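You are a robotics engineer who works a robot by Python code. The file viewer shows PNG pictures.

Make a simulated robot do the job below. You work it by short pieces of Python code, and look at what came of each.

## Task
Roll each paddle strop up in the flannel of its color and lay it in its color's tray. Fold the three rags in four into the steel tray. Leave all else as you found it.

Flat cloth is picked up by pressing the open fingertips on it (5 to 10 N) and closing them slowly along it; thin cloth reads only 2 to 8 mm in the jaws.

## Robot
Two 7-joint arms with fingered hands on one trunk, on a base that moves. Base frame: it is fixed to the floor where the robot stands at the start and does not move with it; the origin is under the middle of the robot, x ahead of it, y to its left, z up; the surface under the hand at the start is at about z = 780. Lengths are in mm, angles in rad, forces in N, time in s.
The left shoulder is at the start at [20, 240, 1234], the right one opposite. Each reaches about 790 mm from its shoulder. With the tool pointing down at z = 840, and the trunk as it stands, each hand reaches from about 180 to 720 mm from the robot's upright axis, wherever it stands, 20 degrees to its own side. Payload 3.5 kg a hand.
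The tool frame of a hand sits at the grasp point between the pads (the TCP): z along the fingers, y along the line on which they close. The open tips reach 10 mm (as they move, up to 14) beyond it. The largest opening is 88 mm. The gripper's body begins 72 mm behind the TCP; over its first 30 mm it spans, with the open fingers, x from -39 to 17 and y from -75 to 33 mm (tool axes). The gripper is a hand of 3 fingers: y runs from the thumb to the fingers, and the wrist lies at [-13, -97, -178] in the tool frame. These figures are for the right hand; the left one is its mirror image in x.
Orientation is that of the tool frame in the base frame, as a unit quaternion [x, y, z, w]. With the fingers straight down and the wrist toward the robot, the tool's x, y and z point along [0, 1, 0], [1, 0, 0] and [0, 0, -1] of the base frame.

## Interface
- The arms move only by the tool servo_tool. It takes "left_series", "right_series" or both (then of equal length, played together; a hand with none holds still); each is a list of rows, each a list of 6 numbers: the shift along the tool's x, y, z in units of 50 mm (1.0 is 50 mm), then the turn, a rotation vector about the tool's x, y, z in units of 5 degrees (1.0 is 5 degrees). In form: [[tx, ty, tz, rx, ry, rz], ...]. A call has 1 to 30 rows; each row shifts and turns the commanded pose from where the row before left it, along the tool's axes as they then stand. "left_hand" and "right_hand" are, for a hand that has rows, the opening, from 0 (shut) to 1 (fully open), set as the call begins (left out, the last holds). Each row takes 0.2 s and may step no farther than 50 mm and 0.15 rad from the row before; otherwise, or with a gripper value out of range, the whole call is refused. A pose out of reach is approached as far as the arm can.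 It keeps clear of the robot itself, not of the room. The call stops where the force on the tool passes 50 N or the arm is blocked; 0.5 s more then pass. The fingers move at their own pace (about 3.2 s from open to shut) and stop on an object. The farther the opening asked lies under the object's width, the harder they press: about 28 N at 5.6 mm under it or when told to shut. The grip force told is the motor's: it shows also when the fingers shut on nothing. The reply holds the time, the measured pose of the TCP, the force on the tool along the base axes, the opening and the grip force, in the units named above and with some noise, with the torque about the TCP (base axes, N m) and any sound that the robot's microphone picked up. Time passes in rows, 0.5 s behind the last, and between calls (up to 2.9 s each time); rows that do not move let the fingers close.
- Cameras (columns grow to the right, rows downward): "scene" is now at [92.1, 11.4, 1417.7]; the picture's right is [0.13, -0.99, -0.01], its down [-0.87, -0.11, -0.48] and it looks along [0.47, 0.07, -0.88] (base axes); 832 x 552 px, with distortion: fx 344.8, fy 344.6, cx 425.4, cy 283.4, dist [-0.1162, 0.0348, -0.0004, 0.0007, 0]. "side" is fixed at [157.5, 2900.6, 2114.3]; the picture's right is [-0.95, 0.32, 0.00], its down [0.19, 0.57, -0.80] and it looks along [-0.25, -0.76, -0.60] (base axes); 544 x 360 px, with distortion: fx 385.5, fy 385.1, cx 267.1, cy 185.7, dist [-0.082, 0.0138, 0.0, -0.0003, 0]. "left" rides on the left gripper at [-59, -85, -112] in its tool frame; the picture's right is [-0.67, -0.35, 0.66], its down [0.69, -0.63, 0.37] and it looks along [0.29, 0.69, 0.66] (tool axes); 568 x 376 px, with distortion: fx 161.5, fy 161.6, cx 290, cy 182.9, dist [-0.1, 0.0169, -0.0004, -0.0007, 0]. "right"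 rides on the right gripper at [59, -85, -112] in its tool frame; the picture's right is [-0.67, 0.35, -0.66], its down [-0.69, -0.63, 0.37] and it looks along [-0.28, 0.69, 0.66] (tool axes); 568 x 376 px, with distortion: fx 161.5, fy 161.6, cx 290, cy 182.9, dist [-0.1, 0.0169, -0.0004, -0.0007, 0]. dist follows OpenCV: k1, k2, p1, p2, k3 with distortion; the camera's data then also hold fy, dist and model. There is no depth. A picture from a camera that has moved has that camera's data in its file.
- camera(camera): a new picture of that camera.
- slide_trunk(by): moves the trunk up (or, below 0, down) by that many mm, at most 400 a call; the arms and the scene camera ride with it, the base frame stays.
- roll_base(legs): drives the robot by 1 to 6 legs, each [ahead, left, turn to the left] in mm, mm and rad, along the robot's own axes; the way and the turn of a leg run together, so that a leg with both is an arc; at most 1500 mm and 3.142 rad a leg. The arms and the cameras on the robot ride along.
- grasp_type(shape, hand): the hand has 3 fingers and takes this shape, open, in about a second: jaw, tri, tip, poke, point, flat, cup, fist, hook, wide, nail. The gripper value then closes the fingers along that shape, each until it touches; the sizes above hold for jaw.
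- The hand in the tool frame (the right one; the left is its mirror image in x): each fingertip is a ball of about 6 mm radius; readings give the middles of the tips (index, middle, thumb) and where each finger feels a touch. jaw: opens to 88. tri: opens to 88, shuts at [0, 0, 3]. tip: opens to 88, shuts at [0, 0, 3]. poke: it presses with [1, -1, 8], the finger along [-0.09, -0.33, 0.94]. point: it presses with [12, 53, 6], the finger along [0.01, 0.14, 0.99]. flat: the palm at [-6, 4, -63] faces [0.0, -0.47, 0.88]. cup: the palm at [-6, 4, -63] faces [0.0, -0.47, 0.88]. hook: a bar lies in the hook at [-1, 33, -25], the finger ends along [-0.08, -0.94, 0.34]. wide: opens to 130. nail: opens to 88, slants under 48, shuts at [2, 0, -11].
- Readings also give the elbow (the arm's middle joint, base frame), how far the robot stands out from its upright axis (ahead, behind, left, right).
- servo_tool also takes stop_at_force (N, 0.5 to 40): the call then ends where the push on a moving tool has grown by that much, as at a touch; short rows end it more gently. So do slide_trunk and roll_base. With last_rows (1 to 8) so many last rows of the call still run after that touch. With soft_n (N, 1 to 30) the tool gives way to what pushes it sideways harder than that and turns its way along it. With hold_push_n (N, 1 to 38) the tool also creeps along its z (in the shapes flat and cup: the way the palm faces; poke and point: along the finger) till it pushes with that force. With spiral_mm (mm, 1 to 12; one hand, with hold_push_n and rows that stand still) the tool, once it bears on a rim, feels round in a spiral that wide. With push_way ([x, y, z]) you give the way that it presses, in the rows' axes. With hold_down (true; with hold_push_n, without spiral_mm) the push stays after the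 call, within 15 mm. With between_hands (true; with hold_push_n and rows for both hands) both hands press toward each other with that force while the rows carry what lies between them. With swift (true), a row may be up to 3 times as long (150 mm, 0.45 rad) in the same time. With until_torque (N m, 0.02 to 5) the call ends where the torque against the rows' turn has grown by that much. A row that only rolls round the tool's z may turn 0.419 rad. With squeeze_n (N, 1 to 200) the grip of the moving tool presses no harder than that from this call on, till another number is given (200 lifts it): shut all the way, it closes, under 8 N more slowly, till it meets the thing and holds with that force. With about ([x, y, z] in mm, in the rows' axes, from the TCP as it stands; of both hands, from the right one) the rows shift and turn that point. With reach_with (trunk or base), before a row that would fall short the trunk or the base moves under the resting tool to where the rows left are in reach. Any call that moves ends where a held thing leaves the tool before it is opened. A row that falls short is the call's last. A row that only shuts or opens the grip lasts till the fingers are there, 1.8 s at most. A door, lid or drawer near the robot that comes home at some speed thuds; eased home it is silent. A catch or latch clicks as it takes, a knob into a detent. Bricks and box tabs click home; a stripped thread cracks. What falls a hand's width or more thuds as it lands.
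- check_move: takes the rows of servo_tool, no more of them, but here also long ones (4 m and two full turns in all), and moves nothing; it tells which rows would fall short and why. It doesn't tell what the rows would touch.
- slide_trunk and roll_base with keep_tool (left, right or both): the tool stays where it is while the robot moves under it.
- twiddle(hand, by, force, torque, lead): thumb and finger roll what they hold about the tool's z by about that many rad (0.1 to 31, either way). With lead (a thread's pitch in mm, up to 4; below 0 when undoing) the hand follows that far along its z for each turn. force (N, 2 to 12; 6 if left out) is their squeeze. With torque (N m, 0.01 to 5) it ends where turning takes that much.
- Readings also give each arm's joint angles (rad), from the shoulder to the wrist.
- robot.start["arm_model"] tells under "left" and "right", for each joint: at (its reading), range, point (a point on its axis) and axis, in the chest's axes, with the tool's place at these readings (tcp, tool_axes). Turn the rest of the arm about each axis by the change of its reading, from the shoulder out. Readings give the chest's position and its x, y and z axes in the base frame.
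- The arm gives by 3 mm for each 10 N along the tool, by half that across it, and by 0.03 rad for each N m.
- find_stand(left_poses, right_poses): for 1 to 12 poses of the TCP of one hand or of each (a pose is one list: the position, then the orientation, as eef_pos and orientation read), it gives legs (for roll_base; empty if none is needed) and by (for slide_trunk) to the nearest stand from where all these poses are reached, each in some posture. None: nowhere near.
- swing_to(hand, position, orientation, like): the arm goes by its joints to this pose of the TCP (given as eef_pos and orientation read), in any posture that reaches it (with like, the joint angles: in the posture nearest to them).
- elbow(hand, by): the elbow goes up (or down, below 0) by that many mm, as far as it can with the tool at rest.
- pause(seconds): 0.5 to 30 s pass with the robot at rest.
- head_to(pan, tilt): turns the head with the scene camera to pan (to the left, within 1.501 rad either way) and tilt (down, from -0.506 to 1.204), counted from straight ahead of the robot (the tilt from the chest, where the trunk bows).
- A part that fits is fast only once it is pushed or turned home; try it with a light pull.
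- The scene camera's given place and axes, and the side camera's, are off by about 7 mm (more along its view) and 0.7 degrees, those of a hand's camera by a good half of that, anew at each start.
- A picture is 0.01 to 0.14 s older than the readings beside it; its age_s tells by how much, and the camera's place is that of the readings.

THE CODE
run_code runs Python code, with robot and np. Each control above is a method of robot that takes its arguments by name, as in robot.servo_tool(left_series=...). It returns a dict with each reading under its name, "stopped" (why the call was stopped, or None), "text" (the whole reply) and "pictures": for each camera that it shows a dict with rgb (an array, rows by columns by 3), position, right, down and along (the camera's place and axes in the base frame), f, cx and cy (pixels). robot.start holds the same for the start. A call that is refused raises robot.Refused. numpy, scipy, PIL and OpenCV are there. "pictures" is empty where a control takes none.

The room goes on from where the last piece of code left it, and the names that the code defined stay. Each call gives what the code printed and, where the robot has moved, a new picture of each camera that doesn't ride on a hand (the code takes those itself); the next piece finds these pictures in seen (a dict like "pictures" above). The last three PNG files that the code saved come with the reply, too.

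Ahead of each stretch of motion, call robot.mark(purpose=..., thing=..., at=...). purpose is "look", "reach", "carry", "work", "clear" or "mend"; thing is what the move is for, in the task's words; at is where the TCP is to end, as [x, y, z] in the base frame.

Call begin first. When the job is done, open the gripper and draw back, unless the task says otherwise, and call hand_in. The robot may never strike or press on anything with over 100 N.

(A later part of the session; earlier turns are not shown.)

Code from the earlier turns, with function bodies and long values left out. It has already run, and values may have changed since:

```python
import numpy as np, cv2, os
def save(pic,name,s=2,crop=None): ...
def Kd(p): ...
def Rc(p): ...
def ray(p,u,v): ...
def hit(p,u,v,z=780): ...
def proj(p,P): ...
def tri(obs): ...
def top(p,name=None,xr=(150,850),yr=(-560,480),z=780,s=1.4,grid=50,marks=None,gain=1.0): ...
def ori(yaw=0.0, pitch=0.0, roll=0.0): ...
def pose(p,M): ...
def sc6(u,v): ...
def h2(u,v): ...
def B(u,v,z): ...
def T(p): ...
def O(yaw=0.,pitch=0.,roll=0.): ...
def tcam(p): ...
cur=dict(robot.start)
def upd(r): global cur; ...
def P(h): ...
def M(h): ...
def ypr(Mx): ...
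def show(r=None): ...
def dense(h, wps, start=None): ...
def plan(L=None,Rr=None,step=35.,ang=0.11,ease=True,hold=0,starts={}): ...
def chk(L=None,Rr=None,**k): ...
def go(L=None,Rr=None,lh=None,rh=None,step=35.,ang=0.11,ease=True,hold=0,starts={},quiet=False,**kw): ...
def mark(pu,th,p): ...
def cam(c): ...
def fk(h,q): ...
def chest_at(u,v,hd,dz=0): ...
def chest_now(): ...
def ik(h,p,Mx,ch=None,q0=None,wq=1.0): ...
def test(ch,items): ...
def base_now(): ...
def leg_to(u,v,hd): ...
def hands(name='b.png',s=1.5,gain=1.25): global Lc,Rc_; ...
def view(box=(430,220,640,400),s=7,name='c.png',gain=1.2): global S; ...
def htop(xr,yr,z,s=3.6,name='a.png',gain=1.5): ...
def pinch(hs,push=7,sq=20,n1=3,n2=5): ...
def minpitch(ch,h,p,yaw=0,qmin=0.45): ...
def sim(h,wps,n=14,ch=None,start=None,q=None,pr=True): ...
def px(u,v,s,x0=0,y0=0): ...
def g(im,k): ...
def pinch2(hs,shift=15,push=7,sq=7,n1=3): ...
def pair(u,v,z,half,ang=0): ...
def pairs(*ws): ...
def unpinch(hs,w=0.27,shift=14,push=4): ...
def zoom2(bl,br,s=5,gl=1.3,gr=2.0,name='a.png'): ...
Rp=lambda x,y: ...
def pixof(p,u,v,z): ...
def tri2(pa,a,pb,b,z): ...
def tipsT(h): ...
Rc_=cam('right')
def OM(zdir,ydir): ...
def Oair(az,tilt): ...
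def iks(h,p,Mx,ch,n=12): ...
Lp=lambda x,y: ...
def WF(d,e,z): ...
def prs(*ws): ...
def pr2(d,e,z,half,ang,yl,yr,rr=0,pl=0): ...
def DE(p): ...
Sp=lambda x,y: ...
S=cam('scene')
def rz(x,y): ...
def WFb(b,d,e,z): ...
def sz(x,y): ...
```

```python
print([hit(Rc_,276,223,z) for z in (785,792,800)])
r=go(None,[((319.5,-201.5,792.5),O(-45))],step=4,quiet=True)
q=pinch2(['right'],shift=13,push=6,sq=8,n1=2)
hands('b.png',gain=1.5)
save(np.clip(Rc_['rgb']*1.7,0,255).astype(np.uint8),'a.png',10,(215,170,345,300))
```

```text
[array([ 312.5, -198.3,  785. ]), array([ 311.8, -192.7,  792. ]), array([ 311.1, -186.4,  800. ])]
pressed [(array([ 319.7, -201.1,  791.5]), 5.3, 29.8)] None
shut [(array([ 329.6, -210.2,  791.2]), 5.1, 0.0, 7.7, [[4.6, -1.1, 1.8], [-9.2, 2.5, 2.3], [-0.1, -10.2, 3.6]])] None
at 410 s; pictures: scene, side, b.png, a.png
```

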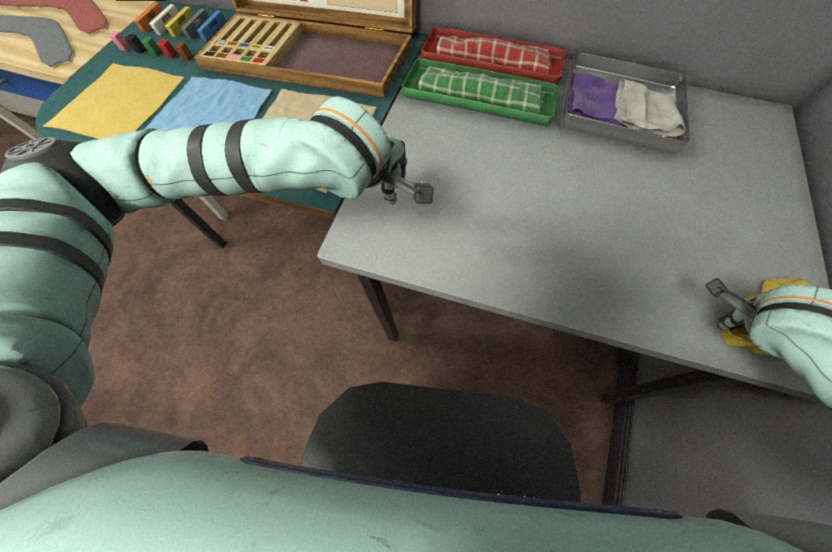

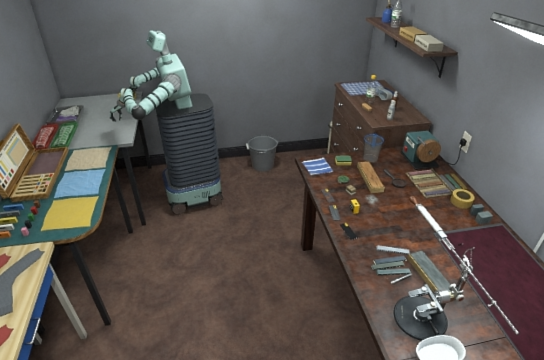

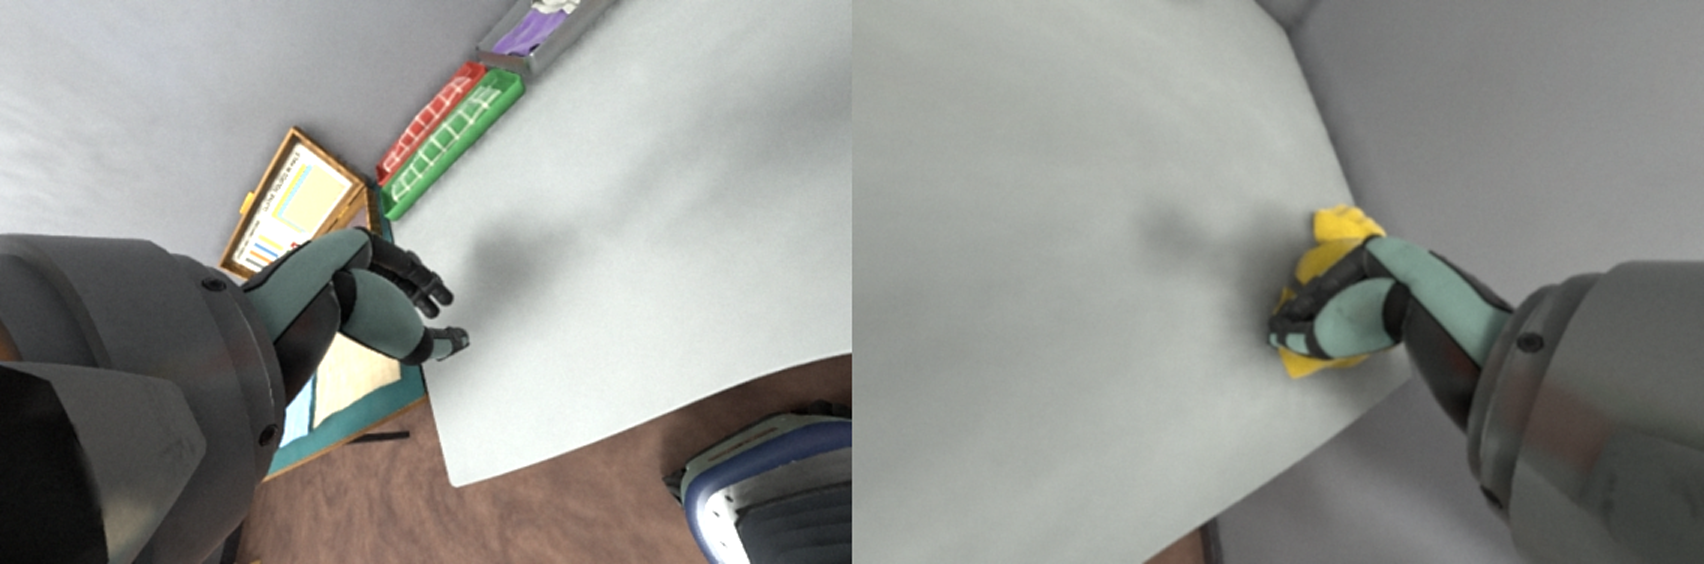

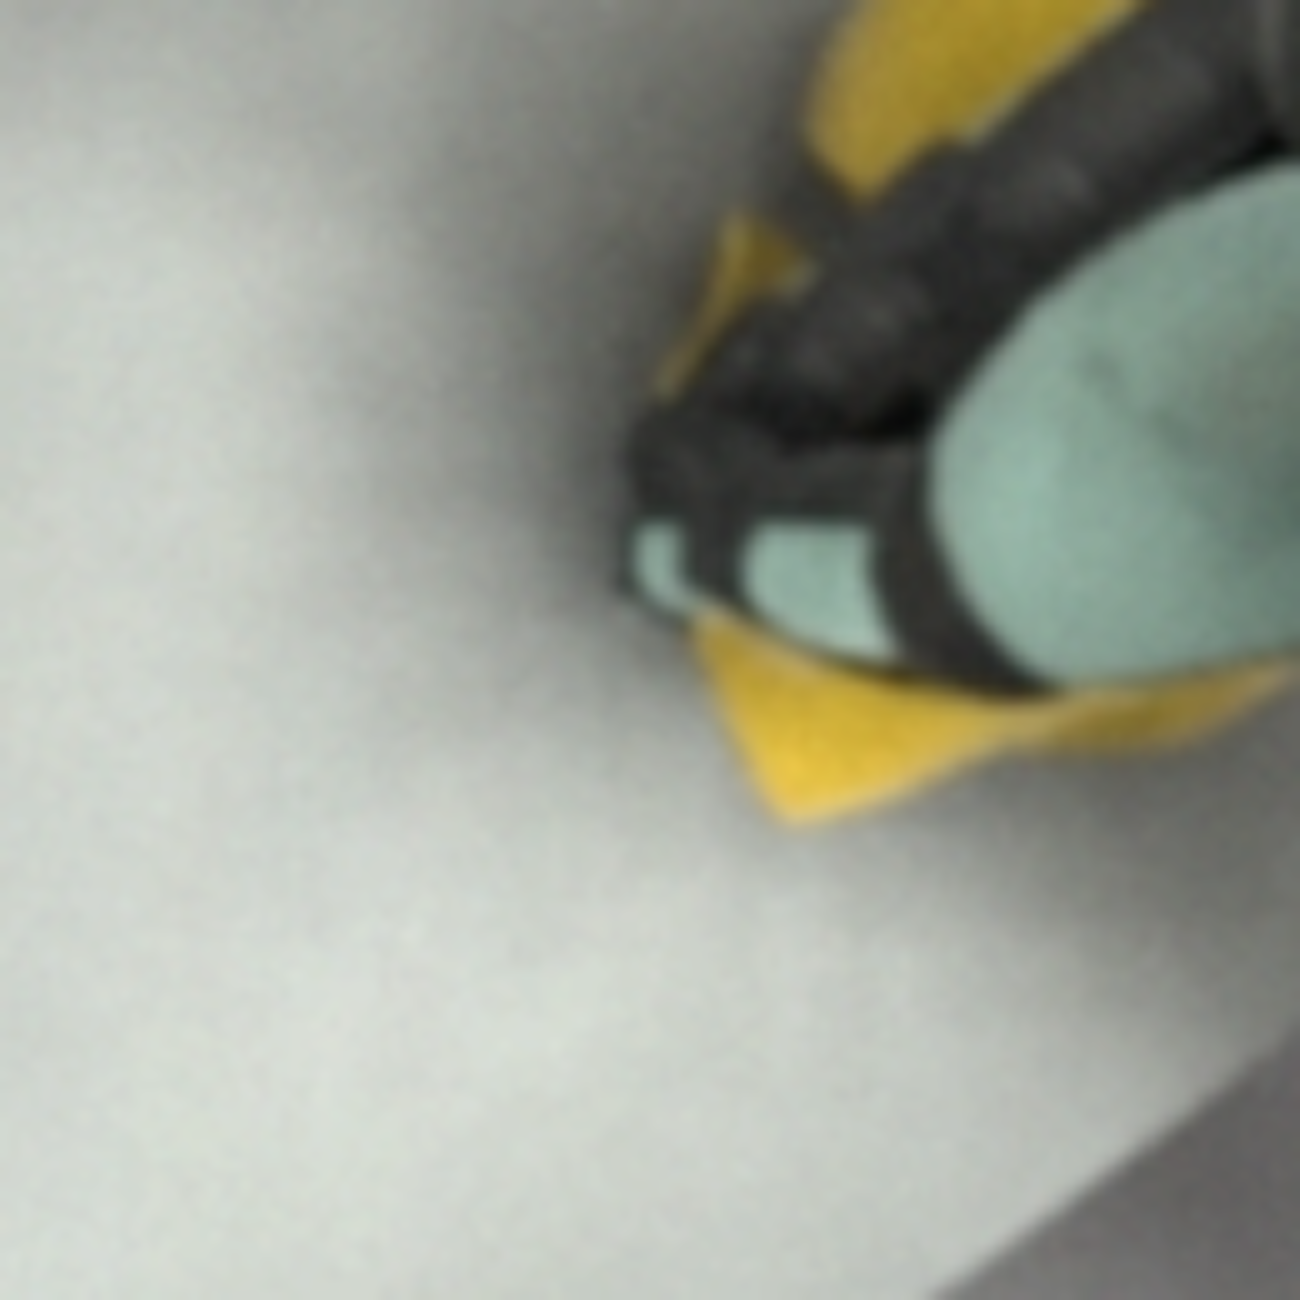

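```python
mark('work','yellow rag: lift by the corner',(330,-203,830))
r=go(None,[((329.5,-209,805),O(-45)),((330,-203,830),O(-42))],step=8)
print(cur['right_fingertips'])
hands('b.png',gain=1.5)
save(np.clip(Rc_['rgb']*1.7,0,255).astype(np.uint8),'a.png',10,(215,170,345,300))
view((690,270,790,360),12,'c.png',gain=1.5)
```

```text
L p [346.8 360.  900.1] ypr [7.4 0.4 0.1] F [-0.2  1.   0. ] w 19.2 gf 0.0 elb [ 146.  629. 1065.] q [1.162, 0.895, -1.089, 2.201, 1.26, -1.892, 2.03]
R p [ 328.9 -203.3  828. ] ypr [-42.3  -0.1   0.1] F [-0.3 -3.3 -1.6] w 0.0 gf 8.7 elb [  23. -328. 1018.] q [-0.182, 1.159, 0.01, 2.293, 1.021, -1.866, 2.107]
t 411.6 base [-88.2 175.9] 9.9 trunk [-219.0, 236.0]
[[6.4, -1.5, 1.4], [-9.0, 1.4, 3.5], [-0.6, -4.8, 4.3]]
at 412 s; pictures: scene, side, b.png, a.png, c.png
```

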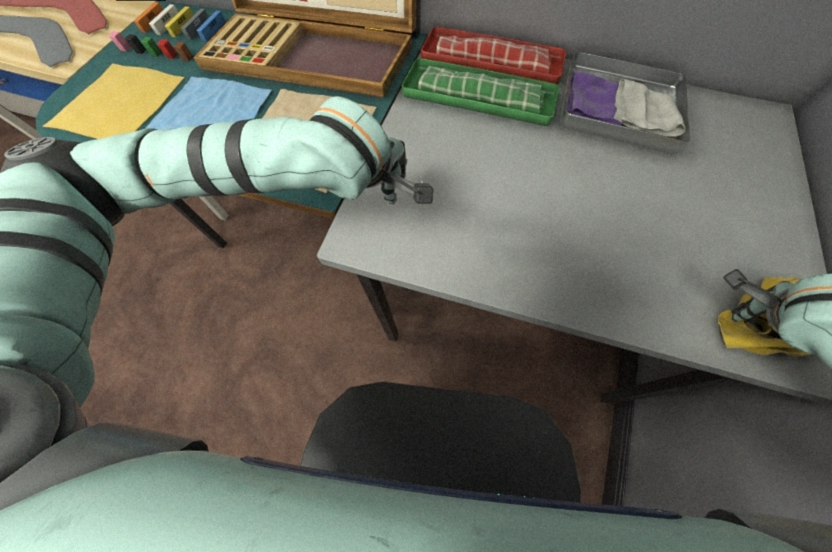

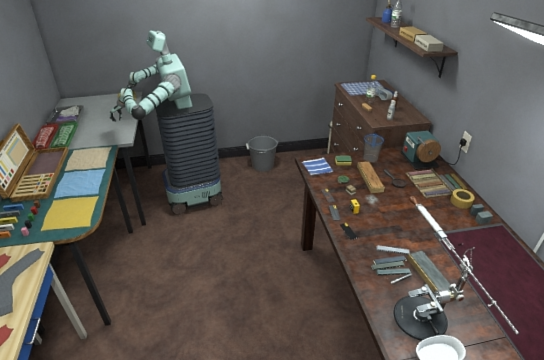

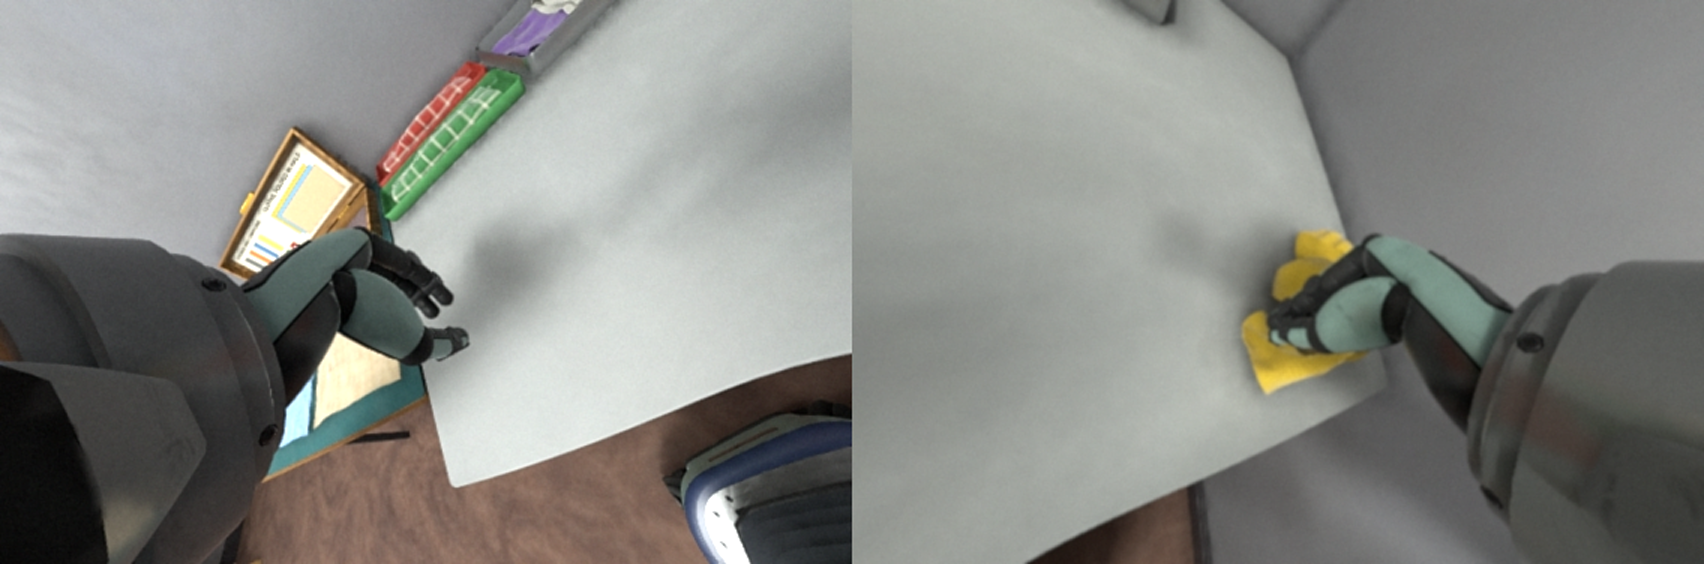

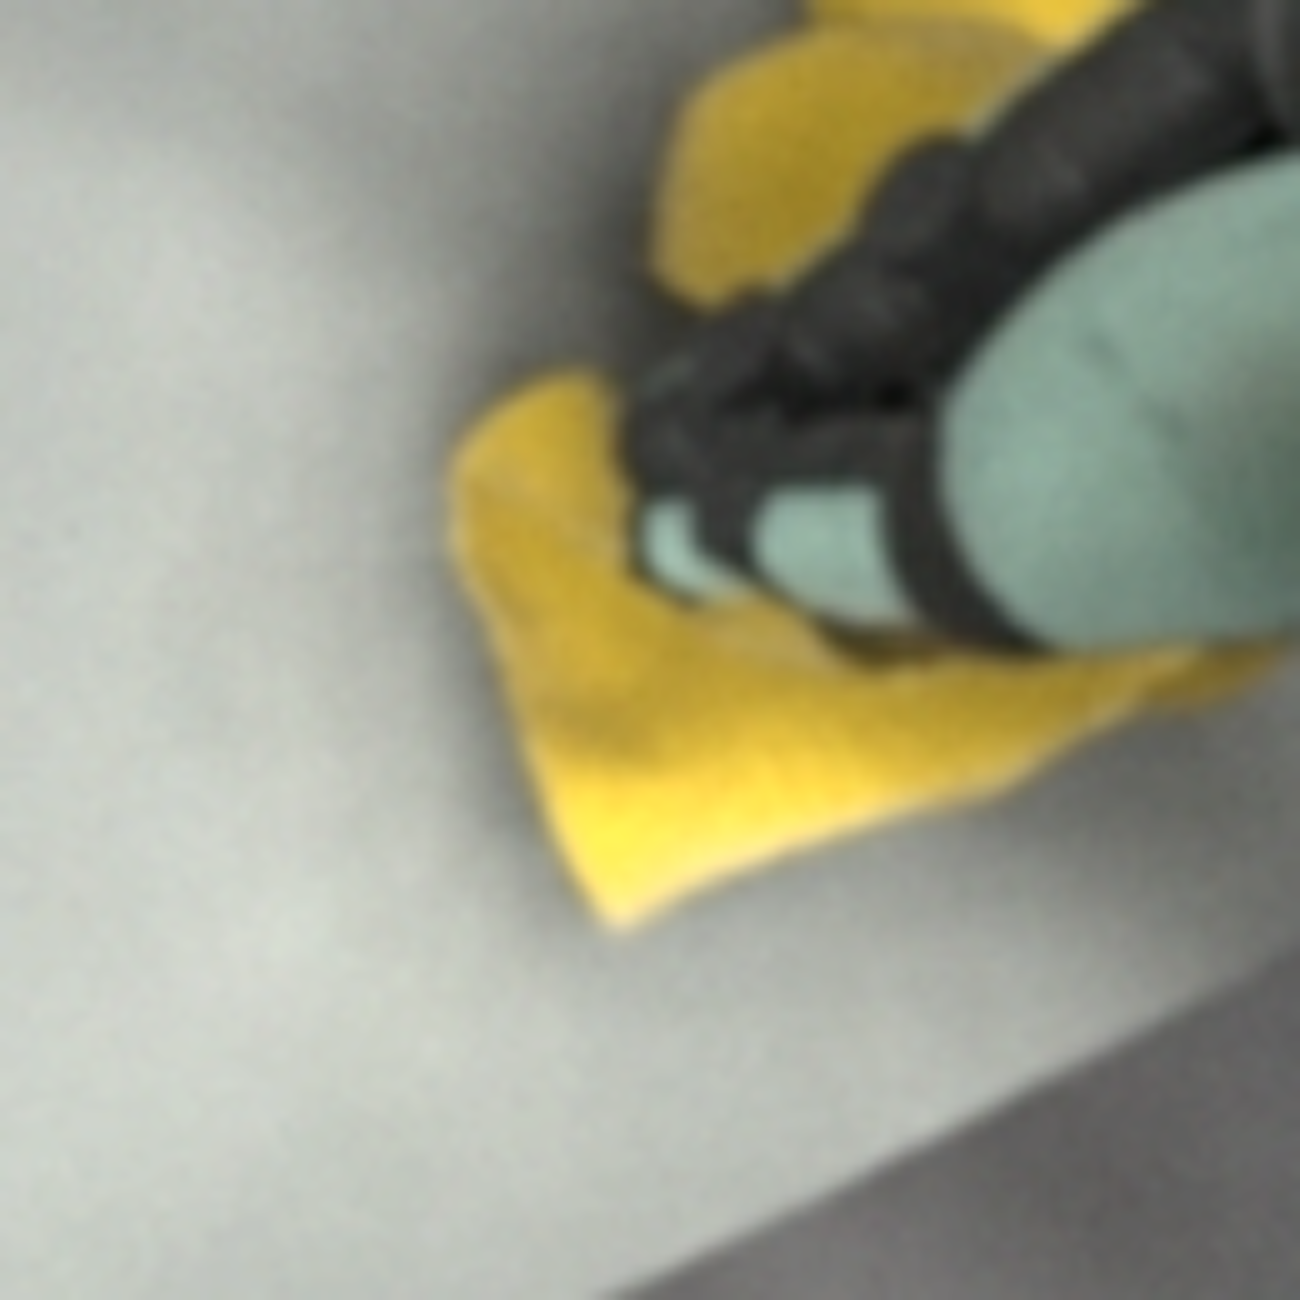

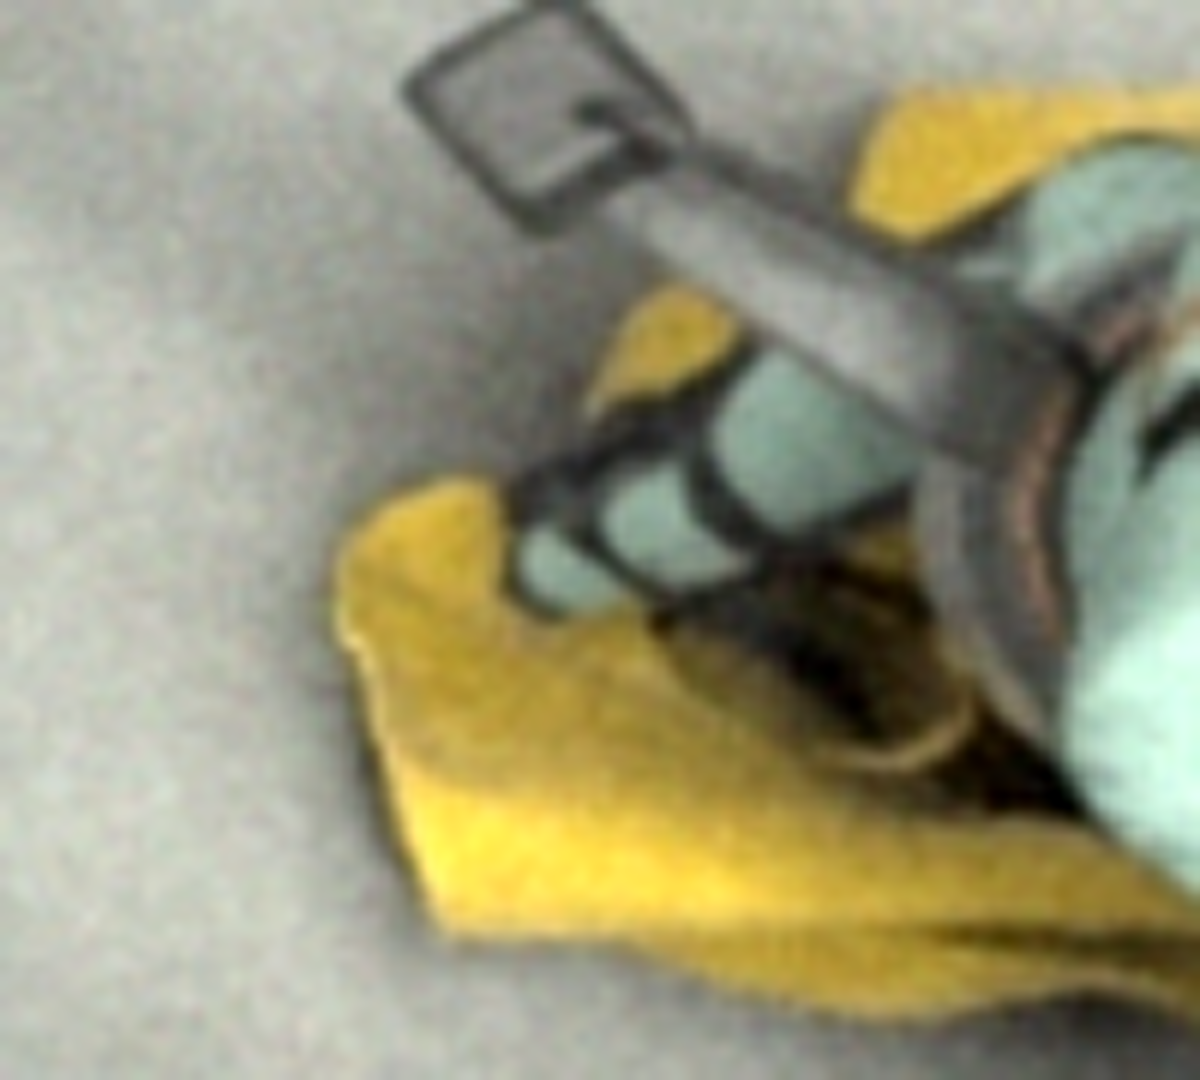

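```python
Rw=[((350,-200,900),O(-35)),((420,-165,1010),O(-15)),((490,-70,1110),O(10)),((520,20,1165),O(30))]
_=sim('right',Rw,n=6)
mark('work','yellow rag: lift so it hangs open',(420,-165,1010))
r=go(None,Rw[:2],step=16)
print(cur['right_fingertips'])
hands('b.png',gain=1.5)
```

```text
[ 329. -203.  828.] 0.0 [  26. -330. 1015.] [ 248. -148. 1006.] [-0.17, 1.16, 0.0, 2.29, 1.02, -1.87, 2.11]
[ 340. -202.  872.] 0.0 [  36. -339. 1043.] [ 255. -153. 1050.] [-0.17, 1.25, 0.12, 2.33, 1.17, -1.88, 2.04]
[ 368. -194.  934.] 0.0 [  60. -344. 1074.] [ 276. -159. 1112.] [-0.09, 1.35, 0.25, 2.3, 1.39, -1.85, 1.86]
[ 420. -165. 1010.] 0.0 [ 115. -335. 1112.] [ 323. -152. 1188.] [0.26, 1.47, 0.15, 2.14, 1.63, -1.82, 1.6]
[ 471. -105. 1081.] 0.0 [ 195. -295. 1119.] [ 374. -120. 1259.] [0.83, 1.36, -0.15, 1.94, 1.82, -1.97, 1.37]
[ 503.  -39. 1132.] 0.0 [ 256. -240. 1132.] [ 414.  -79. 1310.] [1.17, 1.17, -0.29, 1.73, 1.91, -2.09, 1.19]
[ 520.   20. 1165.] 0.0 [ 293. -187. 1147.] [ 442.  -40. 1343.] [1.36, 1.01, -0.34, 1.55, 1.96, -2.14, 1.02]
L p [346.8 359.9 899.9] ypr [7.4 0.4 0.2] F [0.  1.2 0.3] w 19.2 gf 0.1 elb [ 146.  629. 1065.] q [1.159, 0.894, -1.091, 2.199, 1.255, -1.89, 2.028]
R p [ 420.4 -164.7 1010.1] ypr [-14.7   0.2   0.1] F [-2.6 -2.8 -0.8] w 0.0 gf 7.6 elb [ 108. -335. 1121.] q [0.234, 1.494, 0.155, 2.142, 1.62, -1.778, 1.587]
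t 414.8 base [-88.2 175.9] 9.9 trunk [-219.0, 236.0]
[[6.4, -1.5, 1.4], [-9.0, 1.4, 3.5], [-1.3, -5.3, 3.2]]
at 415 s; pictures: scene, side, b.png
```

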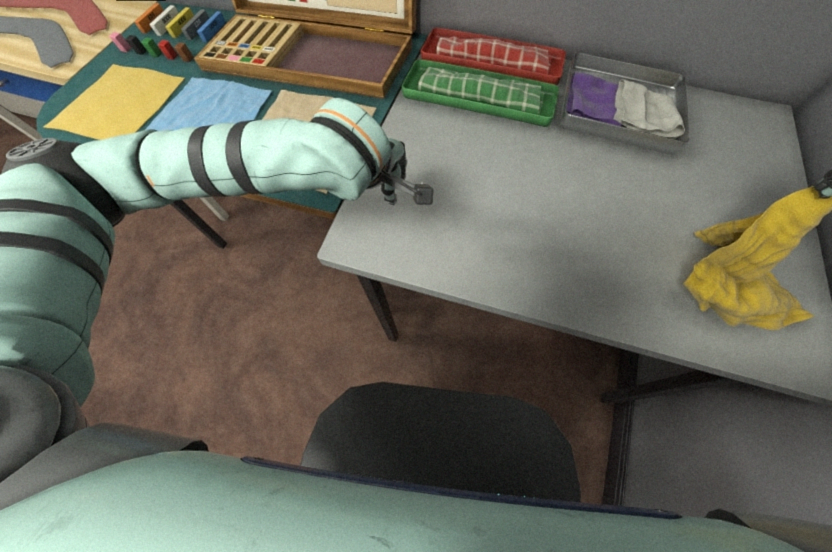

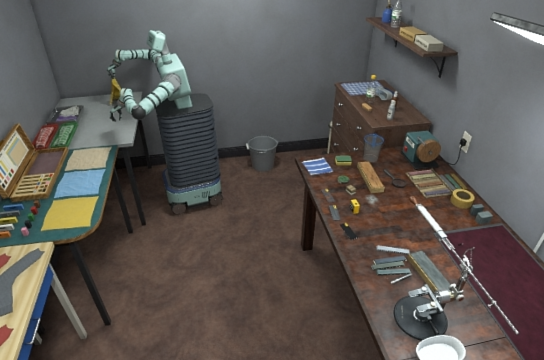

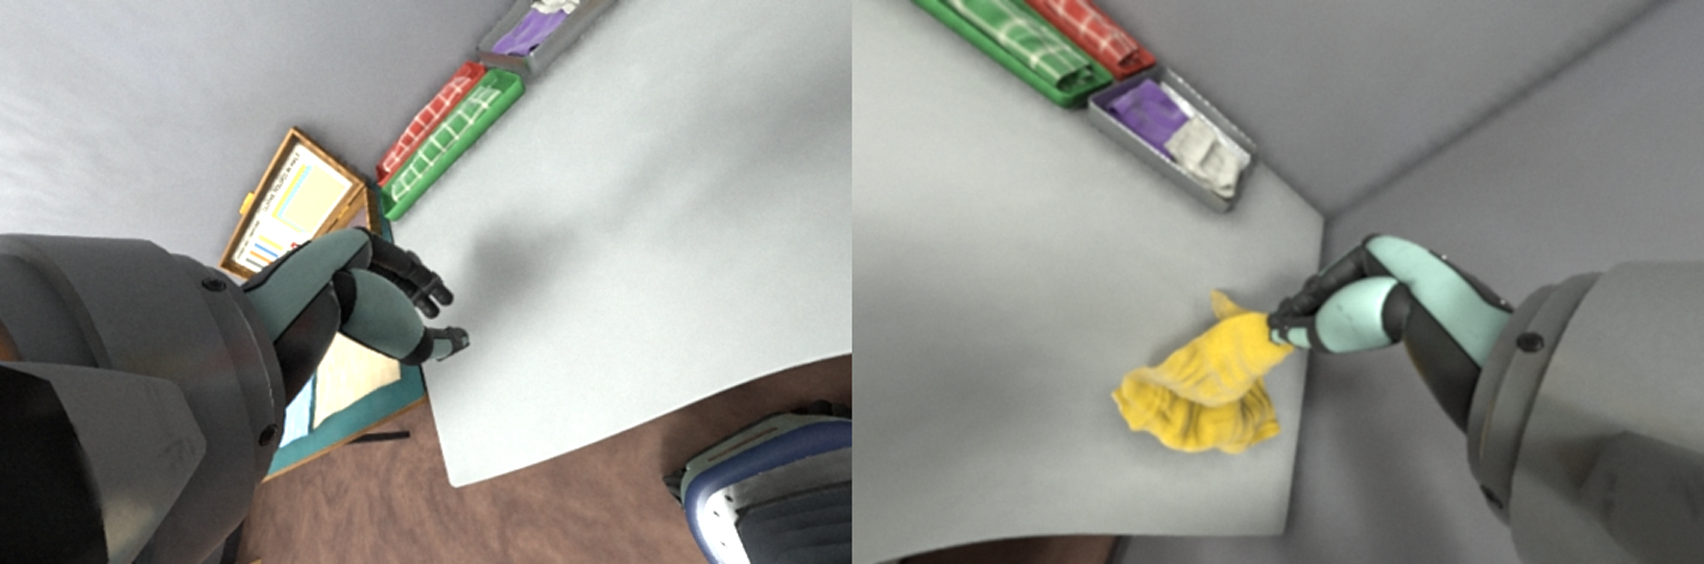

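```python
Rw=[((475,-120,1045),O(-2)),((515,-40,1120),O(15)),((525,30,1170),O(30))]
mark('work','yellow rag: lift so it hangs open',(525,30,1170))
r=go(None,Rw,step=18)
hands('b.png',gain=1.3)
view((520,40,832,290),5,'c.png',gain=1.3)
sd=cam('side'); save(sd['rgb'],'a.png',9,(55,25,165,135))
```

```text
L p [346.9 360.5 900. ] ypr [7.4 0.4 0.1] F [-0.5  0.6  0.4] w 19.2 gf 0.1 elb [ 147.  630. 1065.] q [1.166, 0.897, -1.089, 2.208, 1.265, -1.897, 2.037]
R p [ 525.6   30.4 1169.9] ypr [29.8 -0.1  0.1] F [-1.2 -2.9 -0.7] w 0.0 gf 8.1 elb [ 293. -182. 1160.] q [1.419, 1.019, -0.407, 1.52, 1.962, -2.098, 1.018]
t 419.7 base [-88.2 175.9] 9.9 trunk [-219.0, 236.0]
at 422 s; pictures: scene, side, b.png, c.png, a.png
```

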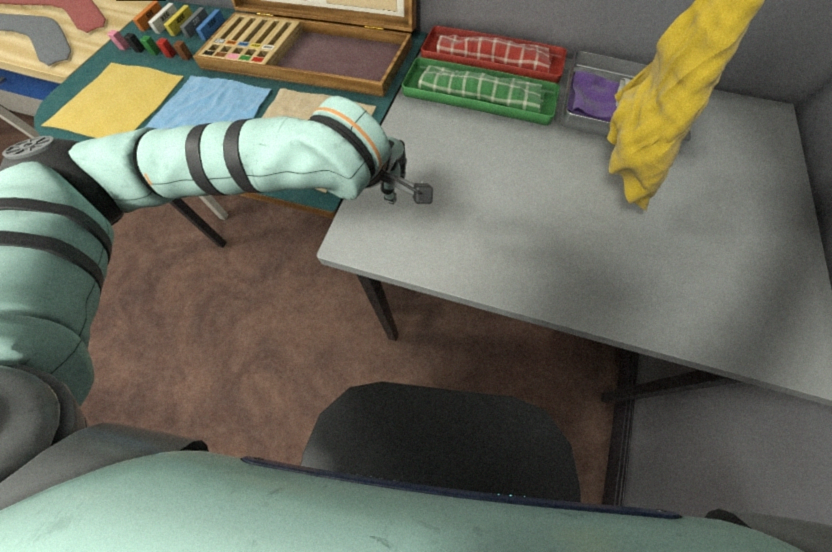

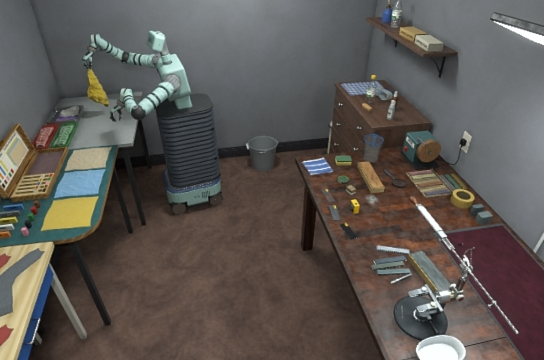

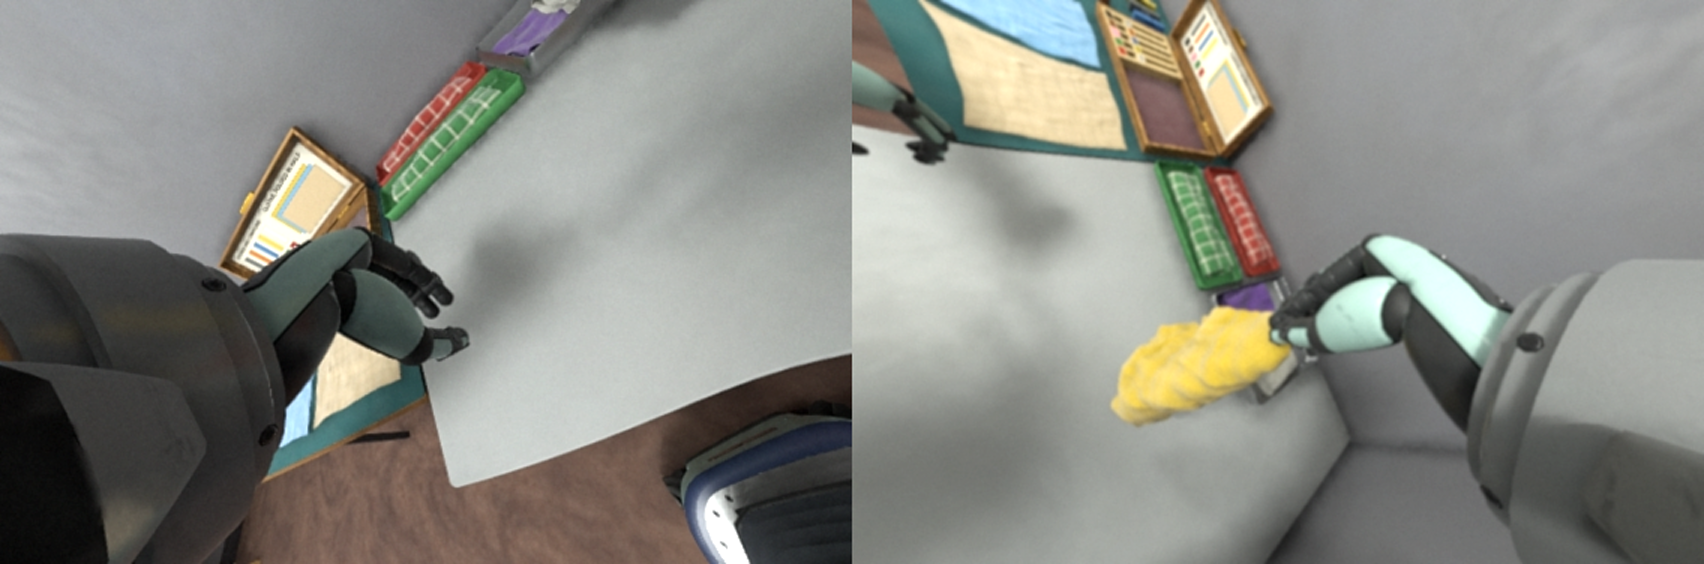

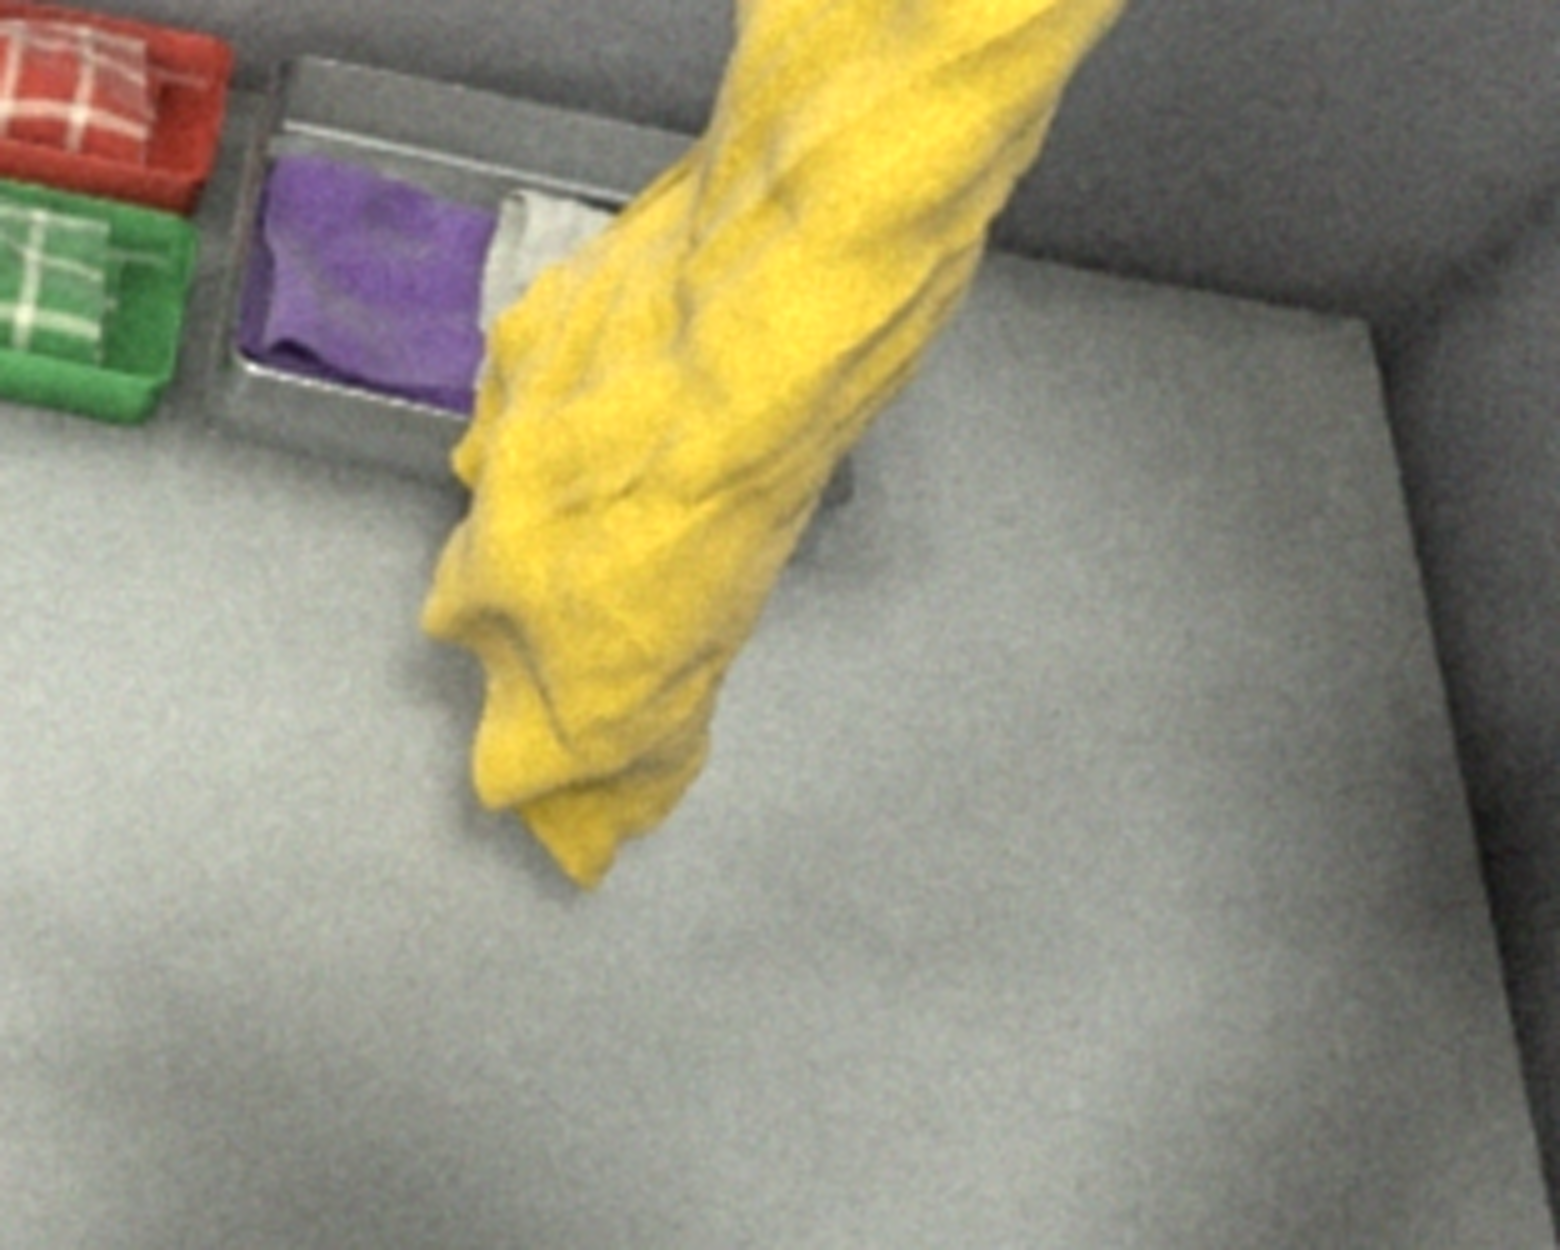

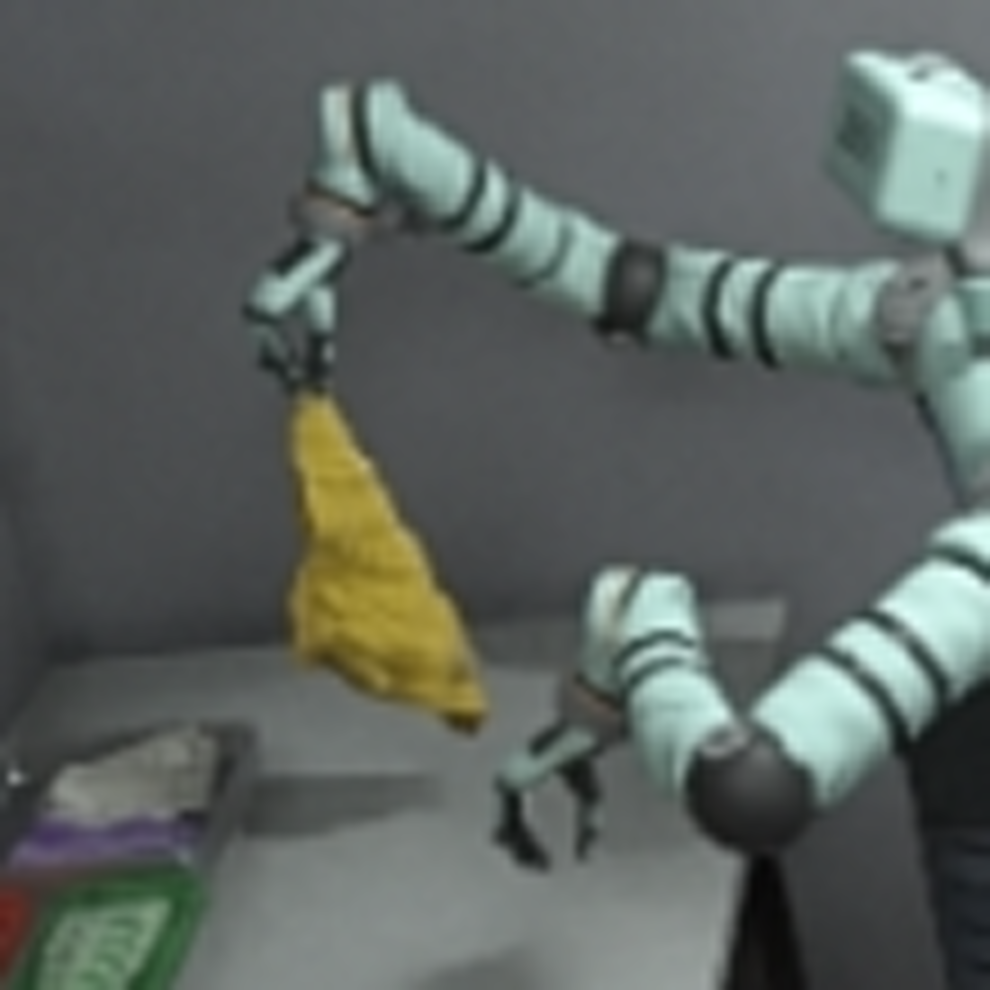

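```python
view((560,0,800,240),5.5,'c.png',gain=1.1)
sd=cam('side'); save(sd['rgb'],'a.png',16,(70,55,130,120))
Rc_=cam('right'); save(np.clip(Rc_['rgb']*1.0,0,255).astype(np.uint8),'b.png',8,(160,185,320,305))
```

```text
at 423 s; pictures: c.png, a.png, b.png
```

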